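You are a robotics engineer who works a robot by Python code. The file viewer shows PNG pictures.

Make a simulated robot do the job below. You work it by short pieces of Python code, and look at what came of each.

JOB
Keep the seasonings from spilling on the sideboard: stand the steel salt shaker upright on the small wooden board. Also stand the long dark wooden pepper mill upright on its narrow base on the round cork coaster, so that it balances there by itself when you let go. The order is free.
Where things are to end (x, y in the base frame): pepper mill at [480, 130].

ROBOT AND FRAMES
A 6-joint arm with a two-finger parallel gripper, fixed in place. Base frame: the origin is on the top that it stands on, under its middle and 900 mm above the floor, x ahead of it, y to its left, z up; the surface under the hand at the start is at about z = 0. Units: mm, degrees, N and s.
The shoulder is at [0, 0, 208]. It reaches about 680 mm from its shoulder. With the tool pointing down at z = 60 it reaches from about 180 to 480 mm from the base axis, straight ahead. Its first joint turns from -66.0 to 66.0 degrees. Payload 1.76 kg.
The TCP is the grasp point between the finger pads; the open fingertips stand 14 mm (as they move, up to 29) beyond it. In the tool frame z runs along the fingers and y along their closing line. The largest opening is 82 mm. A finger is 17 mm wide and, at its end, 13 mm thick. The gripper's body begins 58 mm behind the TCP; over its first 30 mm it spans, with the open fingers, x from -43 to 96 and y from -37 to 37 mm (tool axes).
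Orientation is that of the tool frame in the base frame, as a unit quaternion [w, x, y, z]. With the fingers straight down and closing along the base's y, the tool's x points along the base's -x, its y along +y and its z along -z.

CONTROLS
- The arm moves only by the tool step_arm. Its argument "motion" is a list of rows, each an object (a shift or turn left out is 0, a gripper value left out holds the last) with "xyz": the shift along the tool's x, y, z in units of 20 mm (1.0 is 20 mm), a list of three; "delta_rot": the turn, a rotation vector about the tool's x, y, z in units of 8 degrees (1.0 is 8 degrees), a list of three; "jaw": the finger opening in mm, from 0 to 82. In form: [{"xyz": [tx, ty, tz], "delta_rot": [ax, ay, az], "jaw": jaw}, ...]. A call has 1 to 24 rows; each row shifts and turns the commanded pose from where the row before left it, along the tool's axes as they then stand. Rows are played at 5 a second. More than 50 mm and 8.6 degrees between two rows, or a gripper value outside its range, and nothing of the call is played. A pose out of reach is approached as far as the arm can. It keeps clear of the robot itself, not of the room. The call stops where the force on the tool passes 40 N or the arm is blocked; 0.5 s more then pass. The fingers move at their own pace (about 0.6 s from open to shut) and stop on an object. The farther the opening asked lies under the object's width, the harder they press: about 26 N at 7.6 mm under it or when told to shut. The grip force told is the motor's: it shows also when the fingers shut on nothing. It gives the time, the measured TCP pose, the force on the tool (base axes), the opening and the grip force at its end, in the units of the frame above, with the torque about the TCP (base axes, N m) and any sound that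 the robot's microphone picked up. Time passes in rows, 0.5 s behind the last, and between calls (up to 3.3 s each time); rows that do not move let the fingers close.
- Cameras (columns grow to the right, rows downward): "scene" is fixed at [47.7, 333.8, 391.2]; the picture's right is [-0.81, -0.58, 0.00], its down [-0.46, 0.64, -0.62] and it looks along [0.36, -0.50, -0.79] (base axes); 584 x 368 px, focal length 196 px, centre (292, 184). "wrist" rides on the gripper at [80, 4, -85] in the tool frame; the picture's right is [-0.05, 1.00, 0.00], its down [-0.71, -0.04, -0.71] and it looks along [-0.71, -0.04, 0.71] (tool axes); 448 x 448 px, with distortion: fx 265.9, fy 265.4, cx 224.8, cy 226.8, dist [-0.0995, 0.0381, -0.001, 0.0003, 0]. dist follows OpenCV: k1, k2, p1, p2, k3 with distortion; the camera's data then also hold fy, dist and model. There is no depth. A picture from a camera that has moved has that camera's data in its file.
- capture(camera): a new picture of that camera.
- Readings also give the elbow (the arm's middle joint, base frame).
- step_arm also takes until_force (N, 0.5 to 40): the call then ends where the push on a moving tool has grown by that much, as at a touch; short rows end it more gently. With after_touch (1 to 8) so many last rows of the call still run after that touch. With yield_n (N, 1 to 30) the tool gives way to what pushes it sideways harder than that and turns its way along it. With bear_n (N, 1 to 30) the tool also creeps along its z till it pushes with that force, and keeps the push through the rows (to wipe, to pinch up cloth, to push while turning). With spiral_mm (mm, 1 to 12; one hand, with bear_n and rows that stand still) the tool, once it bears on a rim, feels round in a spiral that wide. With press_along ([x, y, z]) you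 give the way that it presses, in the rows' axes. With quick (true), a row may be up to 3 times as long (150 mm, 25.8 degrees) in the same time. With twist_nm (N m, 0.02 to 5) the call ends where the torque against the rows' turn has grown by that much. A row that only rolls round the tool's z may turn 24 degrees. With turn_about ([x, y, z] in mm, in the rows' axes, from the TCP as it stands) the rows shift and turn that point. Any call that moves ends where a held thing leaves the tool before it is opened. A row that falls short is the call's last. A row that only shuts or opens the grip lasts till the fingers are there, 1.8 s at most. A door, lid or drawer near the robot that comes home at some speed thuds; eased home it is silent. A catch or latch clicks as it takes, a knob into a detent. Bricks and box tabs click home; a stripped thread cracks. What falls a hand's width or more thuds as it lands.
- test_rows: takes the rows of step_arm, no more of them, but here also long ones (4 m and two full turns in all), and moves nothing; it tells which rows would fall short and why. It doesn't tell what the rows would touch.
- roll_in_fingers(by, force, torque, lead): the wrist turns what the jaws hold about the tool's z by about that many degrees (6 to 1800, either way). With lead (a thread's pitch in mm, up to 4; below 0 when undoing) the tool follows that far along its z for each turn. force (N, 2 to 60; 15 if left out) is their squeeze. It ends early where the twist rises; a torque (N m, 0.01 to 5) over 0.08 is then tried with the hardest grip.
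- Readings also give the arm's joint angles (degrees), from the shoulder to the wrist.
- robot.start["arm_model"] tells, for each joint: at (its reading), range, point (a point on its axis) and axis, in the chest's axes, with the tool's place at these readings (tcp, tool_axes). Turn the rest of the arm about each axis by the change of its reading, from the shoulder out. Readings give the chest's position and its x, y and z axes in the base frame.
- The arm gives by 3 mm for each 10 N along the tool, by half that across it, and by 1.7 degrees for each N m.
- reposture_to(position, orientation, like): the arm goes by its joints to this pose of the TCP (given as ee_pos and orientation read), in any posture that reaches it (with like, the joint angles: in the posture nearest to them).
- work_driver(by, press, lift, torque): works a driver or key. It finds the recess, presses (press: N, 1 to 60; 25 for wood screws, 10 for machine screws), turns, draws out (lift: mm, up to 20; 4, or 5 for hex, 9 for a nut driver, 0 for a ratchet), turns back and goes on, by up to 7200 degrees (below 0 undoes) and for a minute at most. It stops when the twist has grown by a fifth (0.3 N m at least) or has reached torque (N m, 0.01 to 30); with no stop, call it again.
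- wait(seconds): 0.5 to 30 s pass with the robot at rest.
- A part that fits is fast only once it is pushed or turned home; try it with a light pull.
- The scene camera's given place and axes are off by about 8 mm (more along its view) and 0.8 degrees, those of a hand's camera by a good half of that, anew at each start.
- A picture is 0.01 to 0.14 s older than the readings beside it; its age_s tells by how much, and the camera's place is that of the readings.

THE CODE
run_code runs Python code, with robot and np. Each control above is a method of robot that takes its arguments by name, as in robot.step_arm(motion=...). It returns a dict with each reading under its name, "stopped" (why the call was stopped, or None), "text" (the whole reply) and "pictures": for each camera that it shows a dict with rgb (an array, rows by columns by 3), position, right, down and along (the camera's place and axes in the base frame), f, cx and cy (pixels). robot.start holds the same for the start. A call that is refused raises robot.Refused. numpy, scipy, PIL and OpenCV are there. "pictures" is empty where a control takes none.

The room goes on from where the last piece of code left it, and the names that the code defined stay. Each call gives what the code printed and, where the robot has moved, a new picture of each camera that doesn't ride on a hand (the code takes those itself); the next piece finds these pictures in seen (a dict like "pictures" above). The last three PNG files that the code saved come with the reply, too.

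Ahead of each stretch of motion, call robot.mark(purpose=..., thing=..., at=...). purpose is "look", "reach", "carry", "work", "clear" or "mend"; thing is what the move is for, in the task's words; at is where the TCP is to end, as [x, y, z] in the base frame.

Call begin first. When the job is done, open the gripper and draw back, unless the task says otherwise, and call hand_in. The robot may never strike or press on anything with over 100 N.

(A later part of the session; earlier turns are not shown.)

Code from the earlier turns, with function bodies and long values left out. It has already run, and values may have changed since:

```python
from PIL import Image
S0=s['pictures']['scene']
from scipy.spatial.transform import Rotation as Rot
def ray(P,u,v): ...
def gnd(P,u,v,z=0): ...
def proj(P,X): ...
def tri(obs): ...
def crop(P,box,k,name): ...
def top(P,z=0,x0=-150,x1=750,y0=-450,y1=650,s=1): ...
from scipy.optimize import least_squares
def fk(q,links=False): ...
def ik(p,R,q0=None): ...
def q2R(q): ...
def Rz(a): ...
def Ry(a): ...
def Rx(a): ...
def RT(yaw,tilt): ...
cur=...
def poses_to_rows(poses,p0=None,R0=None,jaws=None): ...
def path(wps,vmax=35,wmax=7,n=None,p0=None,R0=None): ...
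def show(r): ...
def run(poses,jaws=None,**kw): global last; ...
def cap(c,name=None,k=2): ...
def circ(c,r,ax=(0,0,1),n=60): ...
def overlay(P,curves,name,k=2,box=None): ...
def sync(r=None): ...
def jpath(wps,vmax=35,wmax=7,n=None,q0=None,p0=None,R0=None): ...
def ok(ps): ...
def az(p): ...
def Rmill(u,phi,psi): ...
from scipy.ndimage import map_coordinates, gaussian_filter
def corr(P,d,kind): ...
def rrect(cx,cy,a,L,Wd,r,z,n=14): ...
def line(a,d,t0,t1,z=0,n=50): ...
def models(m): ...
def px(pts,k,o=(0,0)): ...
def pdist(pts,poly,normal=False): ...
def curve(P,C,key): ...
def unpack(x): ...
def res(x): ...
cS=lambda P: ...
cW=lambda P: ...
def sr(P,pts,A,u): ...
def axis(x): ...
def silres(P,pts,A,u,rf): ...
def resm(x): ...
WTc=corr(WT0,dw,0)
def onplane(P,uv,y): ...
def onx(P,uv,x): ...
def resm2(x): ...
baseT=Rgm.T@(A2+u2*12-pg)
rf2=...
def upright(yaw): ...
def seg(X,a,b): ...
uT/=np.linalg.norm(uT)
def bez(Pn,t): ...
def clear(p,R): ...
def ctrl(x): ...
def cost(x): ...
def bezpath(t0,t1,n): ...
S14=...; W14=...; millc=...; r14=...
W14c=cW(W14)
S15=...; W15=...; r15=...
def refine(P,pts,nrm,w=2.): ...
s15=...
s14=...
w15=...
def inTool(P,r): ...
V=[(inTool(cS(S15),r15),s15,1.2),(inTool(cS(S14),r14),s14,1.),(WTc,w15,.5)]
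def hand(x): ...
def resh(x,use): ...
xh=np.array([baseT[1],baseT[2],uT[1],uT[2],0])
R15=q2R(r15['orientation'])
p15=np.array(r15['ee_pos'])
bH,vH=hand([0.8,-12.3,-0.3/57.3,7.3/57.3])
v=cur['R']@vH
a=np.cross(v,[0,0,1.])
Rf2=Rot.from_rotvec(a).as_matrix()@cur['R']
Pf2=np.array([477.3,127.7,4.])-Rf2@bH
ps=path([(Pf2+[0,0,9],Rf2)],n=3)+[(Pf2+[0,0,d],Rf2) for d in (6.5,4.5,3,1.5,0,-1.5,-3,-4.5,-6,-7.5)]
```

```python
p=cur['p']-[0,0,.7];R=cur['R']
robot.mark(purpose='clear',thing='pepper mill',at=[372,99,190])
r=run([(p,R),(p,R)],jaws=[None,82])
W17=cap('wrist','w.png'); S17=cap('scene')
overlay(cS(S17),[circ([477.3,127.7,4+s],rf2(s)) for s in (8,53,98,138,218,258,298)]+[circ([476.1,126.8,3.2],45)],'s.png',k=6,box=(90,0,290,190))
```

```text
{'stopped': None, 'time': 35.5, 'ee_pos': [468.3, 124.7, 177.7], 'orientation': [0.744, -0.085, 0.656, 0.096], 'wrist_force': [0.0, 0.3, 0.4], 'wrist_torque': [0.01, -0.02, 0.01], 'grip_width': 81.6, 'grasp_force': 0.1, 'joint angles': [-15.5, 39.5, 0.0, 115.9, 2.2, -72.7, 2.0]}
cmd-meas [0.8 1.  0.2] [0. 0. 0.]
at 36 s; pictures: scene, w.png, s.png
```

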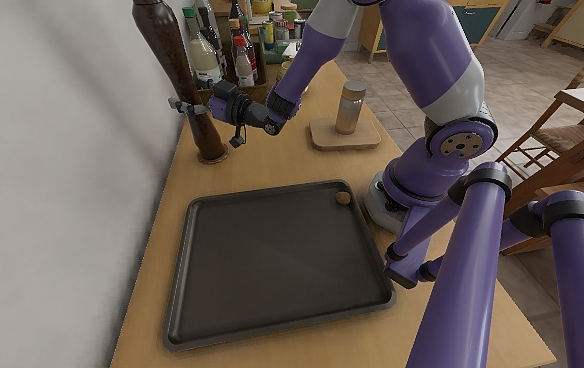

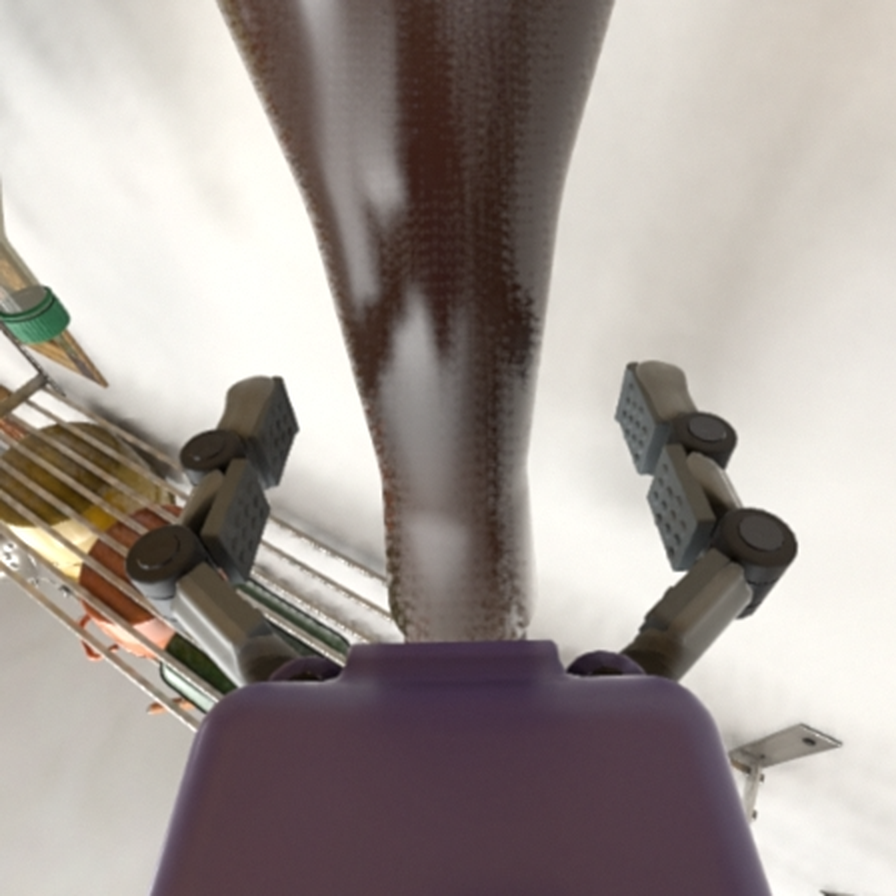

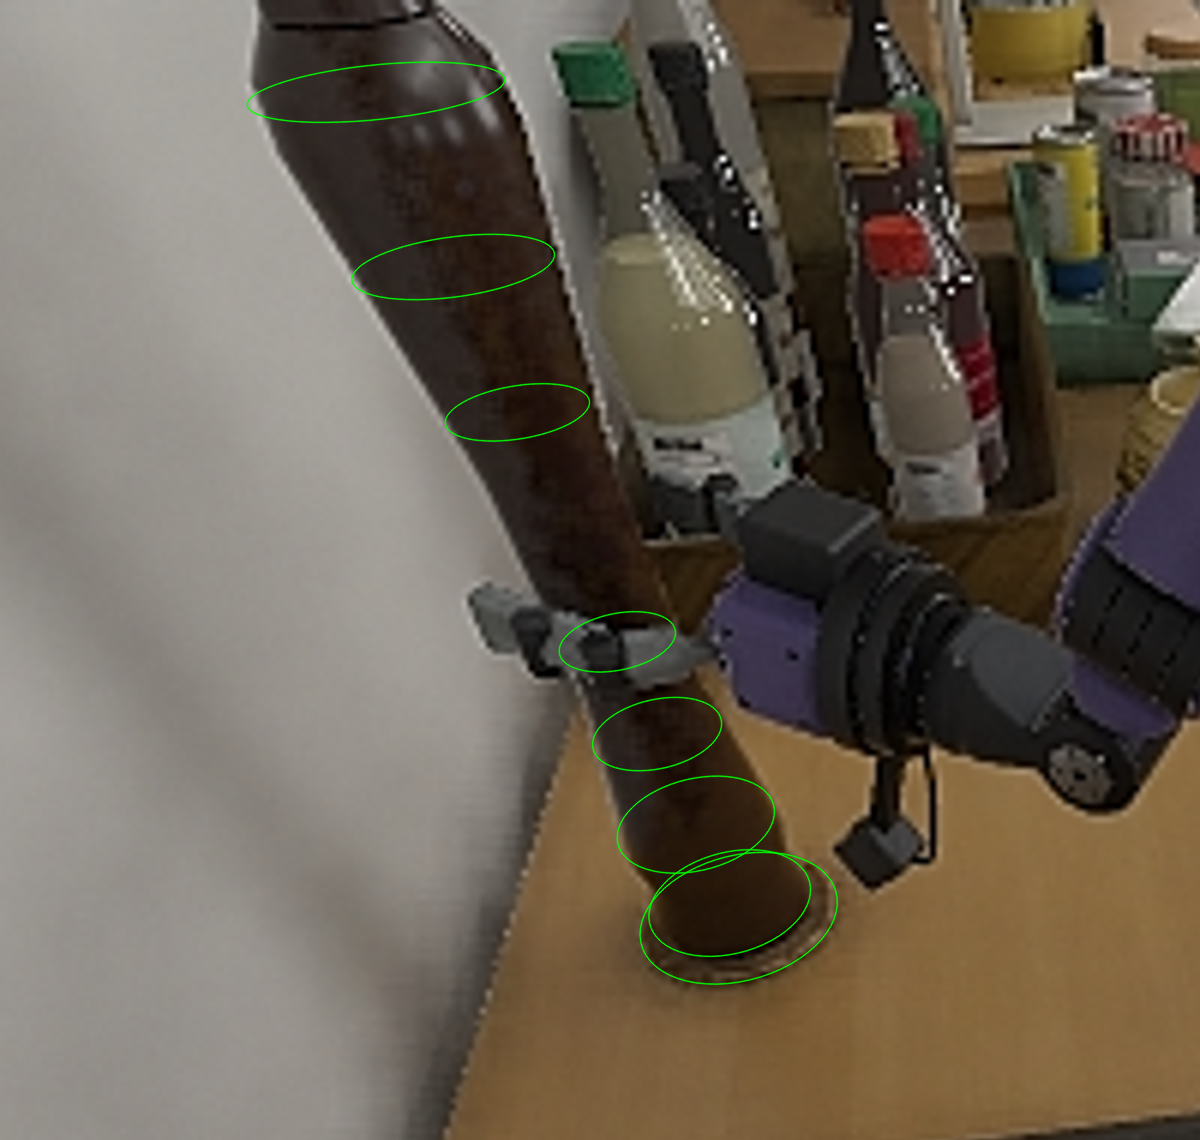

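```python
rad=Rz(15)[:,0]
ps=jpath([(cur['p']-rad*50+[0,0,3],RT(15,93)),(np.array([372,99.5,190]),RT(15,84))],vmax=24)
print(jpath.Q[-1],[round(float((a-cur['p'])@Rz(15)[:,1]),1) for a,_ in ps])
if ok(ps):
    r=run(ps)
    W18=cap('wrist','w.png'); S18=cap('scene')
    overlay(cS(S18),[circ([477.3,127.7,4+s],rf2(s)) for s in (8,138,298)]+[circ([216.4,-163.9,148.4],27.8)],'s.png',k=3)
    d=np.abs(S18['rgb'].astype(int)-S0['rgb']).max(2).clip(0,60)*4
    Image.fromarray(d.astype(np.uint8)).resize((1168,736)).save('d.png')
```

```text
[-15.44  11.3    0.   145.29   0.92 -60.58   0.83] [0.1, 0.2, 0.0, -0.2, -0.5, -0.4, -0.2]
7 every row is in reach
{'stopped': None, 'time': 37.5, 'ee_pos': [370.3, 97.9, 189.4], 'orientation': [0.663, -0.1, 0.737, 0.084], 'wrist_force': [0.3, -0.6, -0.3], 'wrist_torque': [-0.02, 0.03, -0.04], 'grip_width': 81.6, 'grasp_force': 0.0, 'joint angles': [-13.9, 10.9, 0.0, 145.5, -2.5, -60.3, -2.7]}
cmd-meas [1.7 1.6 0.6] [ 0.52  0.02 -0.  ]
at 37 s; pictures: scene, w.png, s.png, d.png
```

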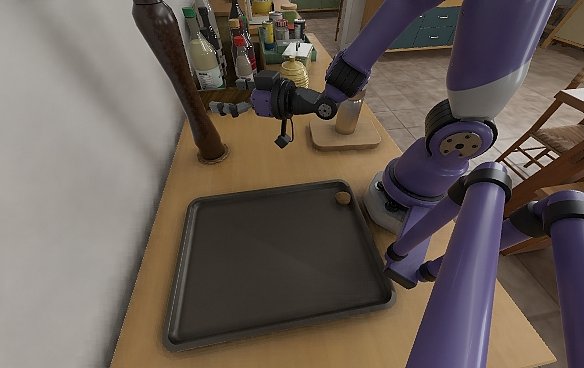

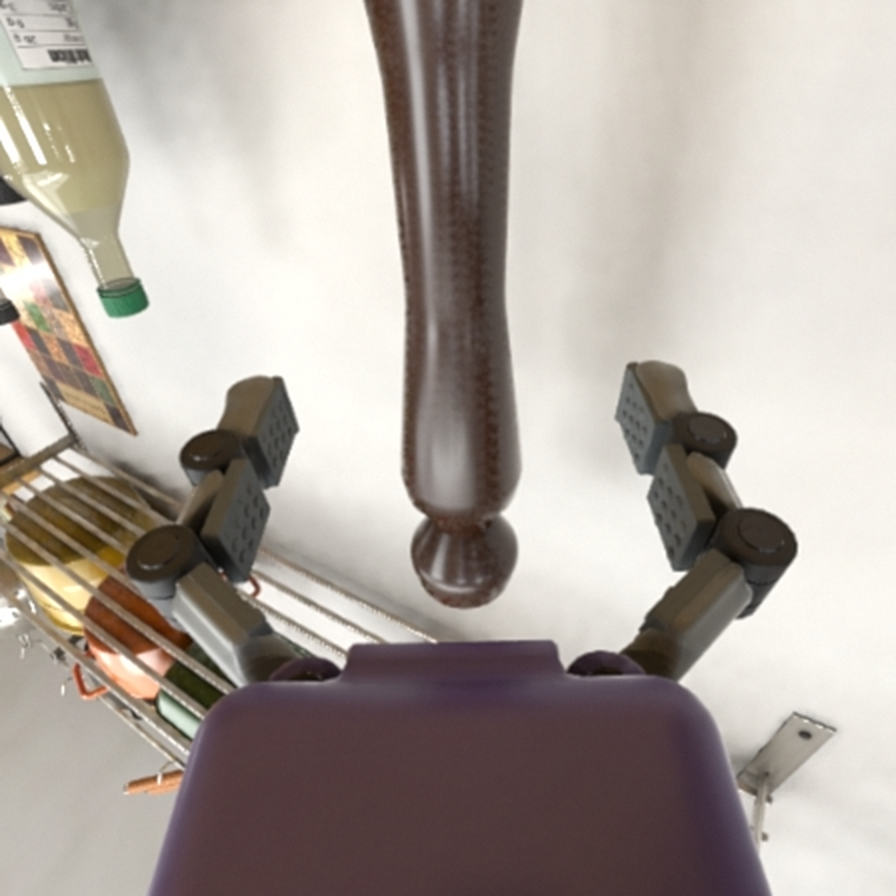

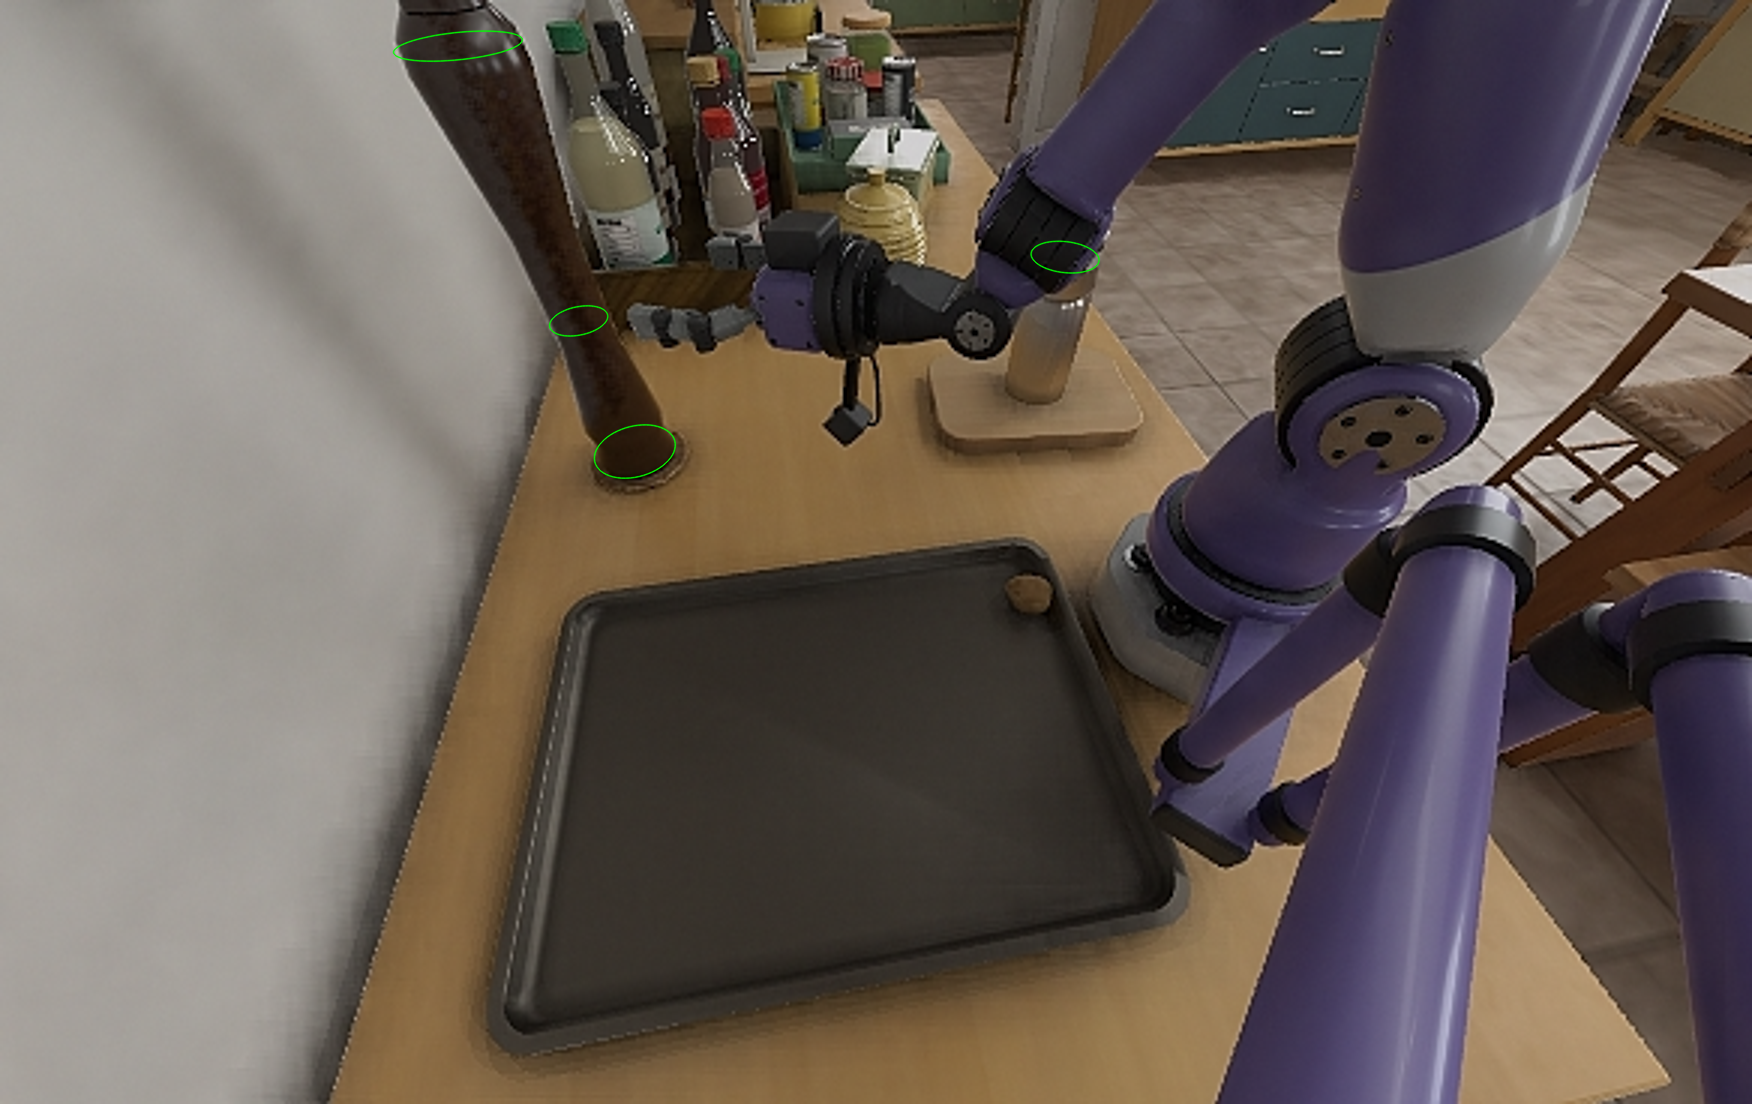

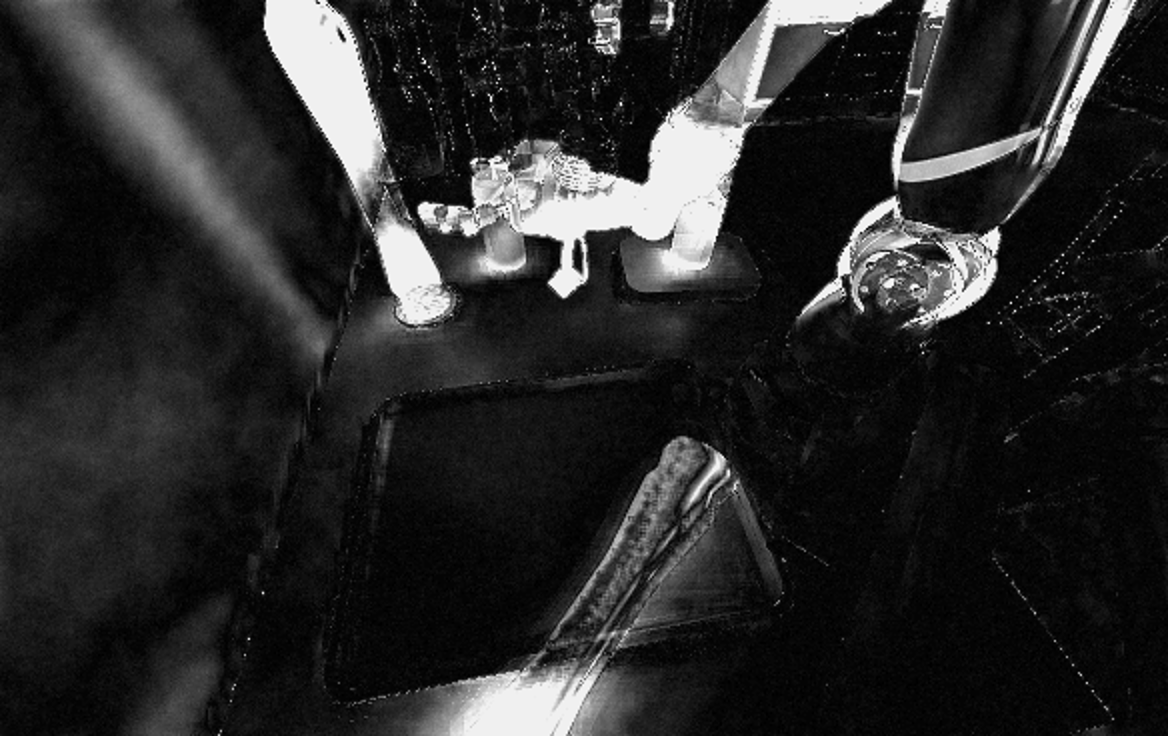

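Request:
hand_in()

```text
Handed in.
```

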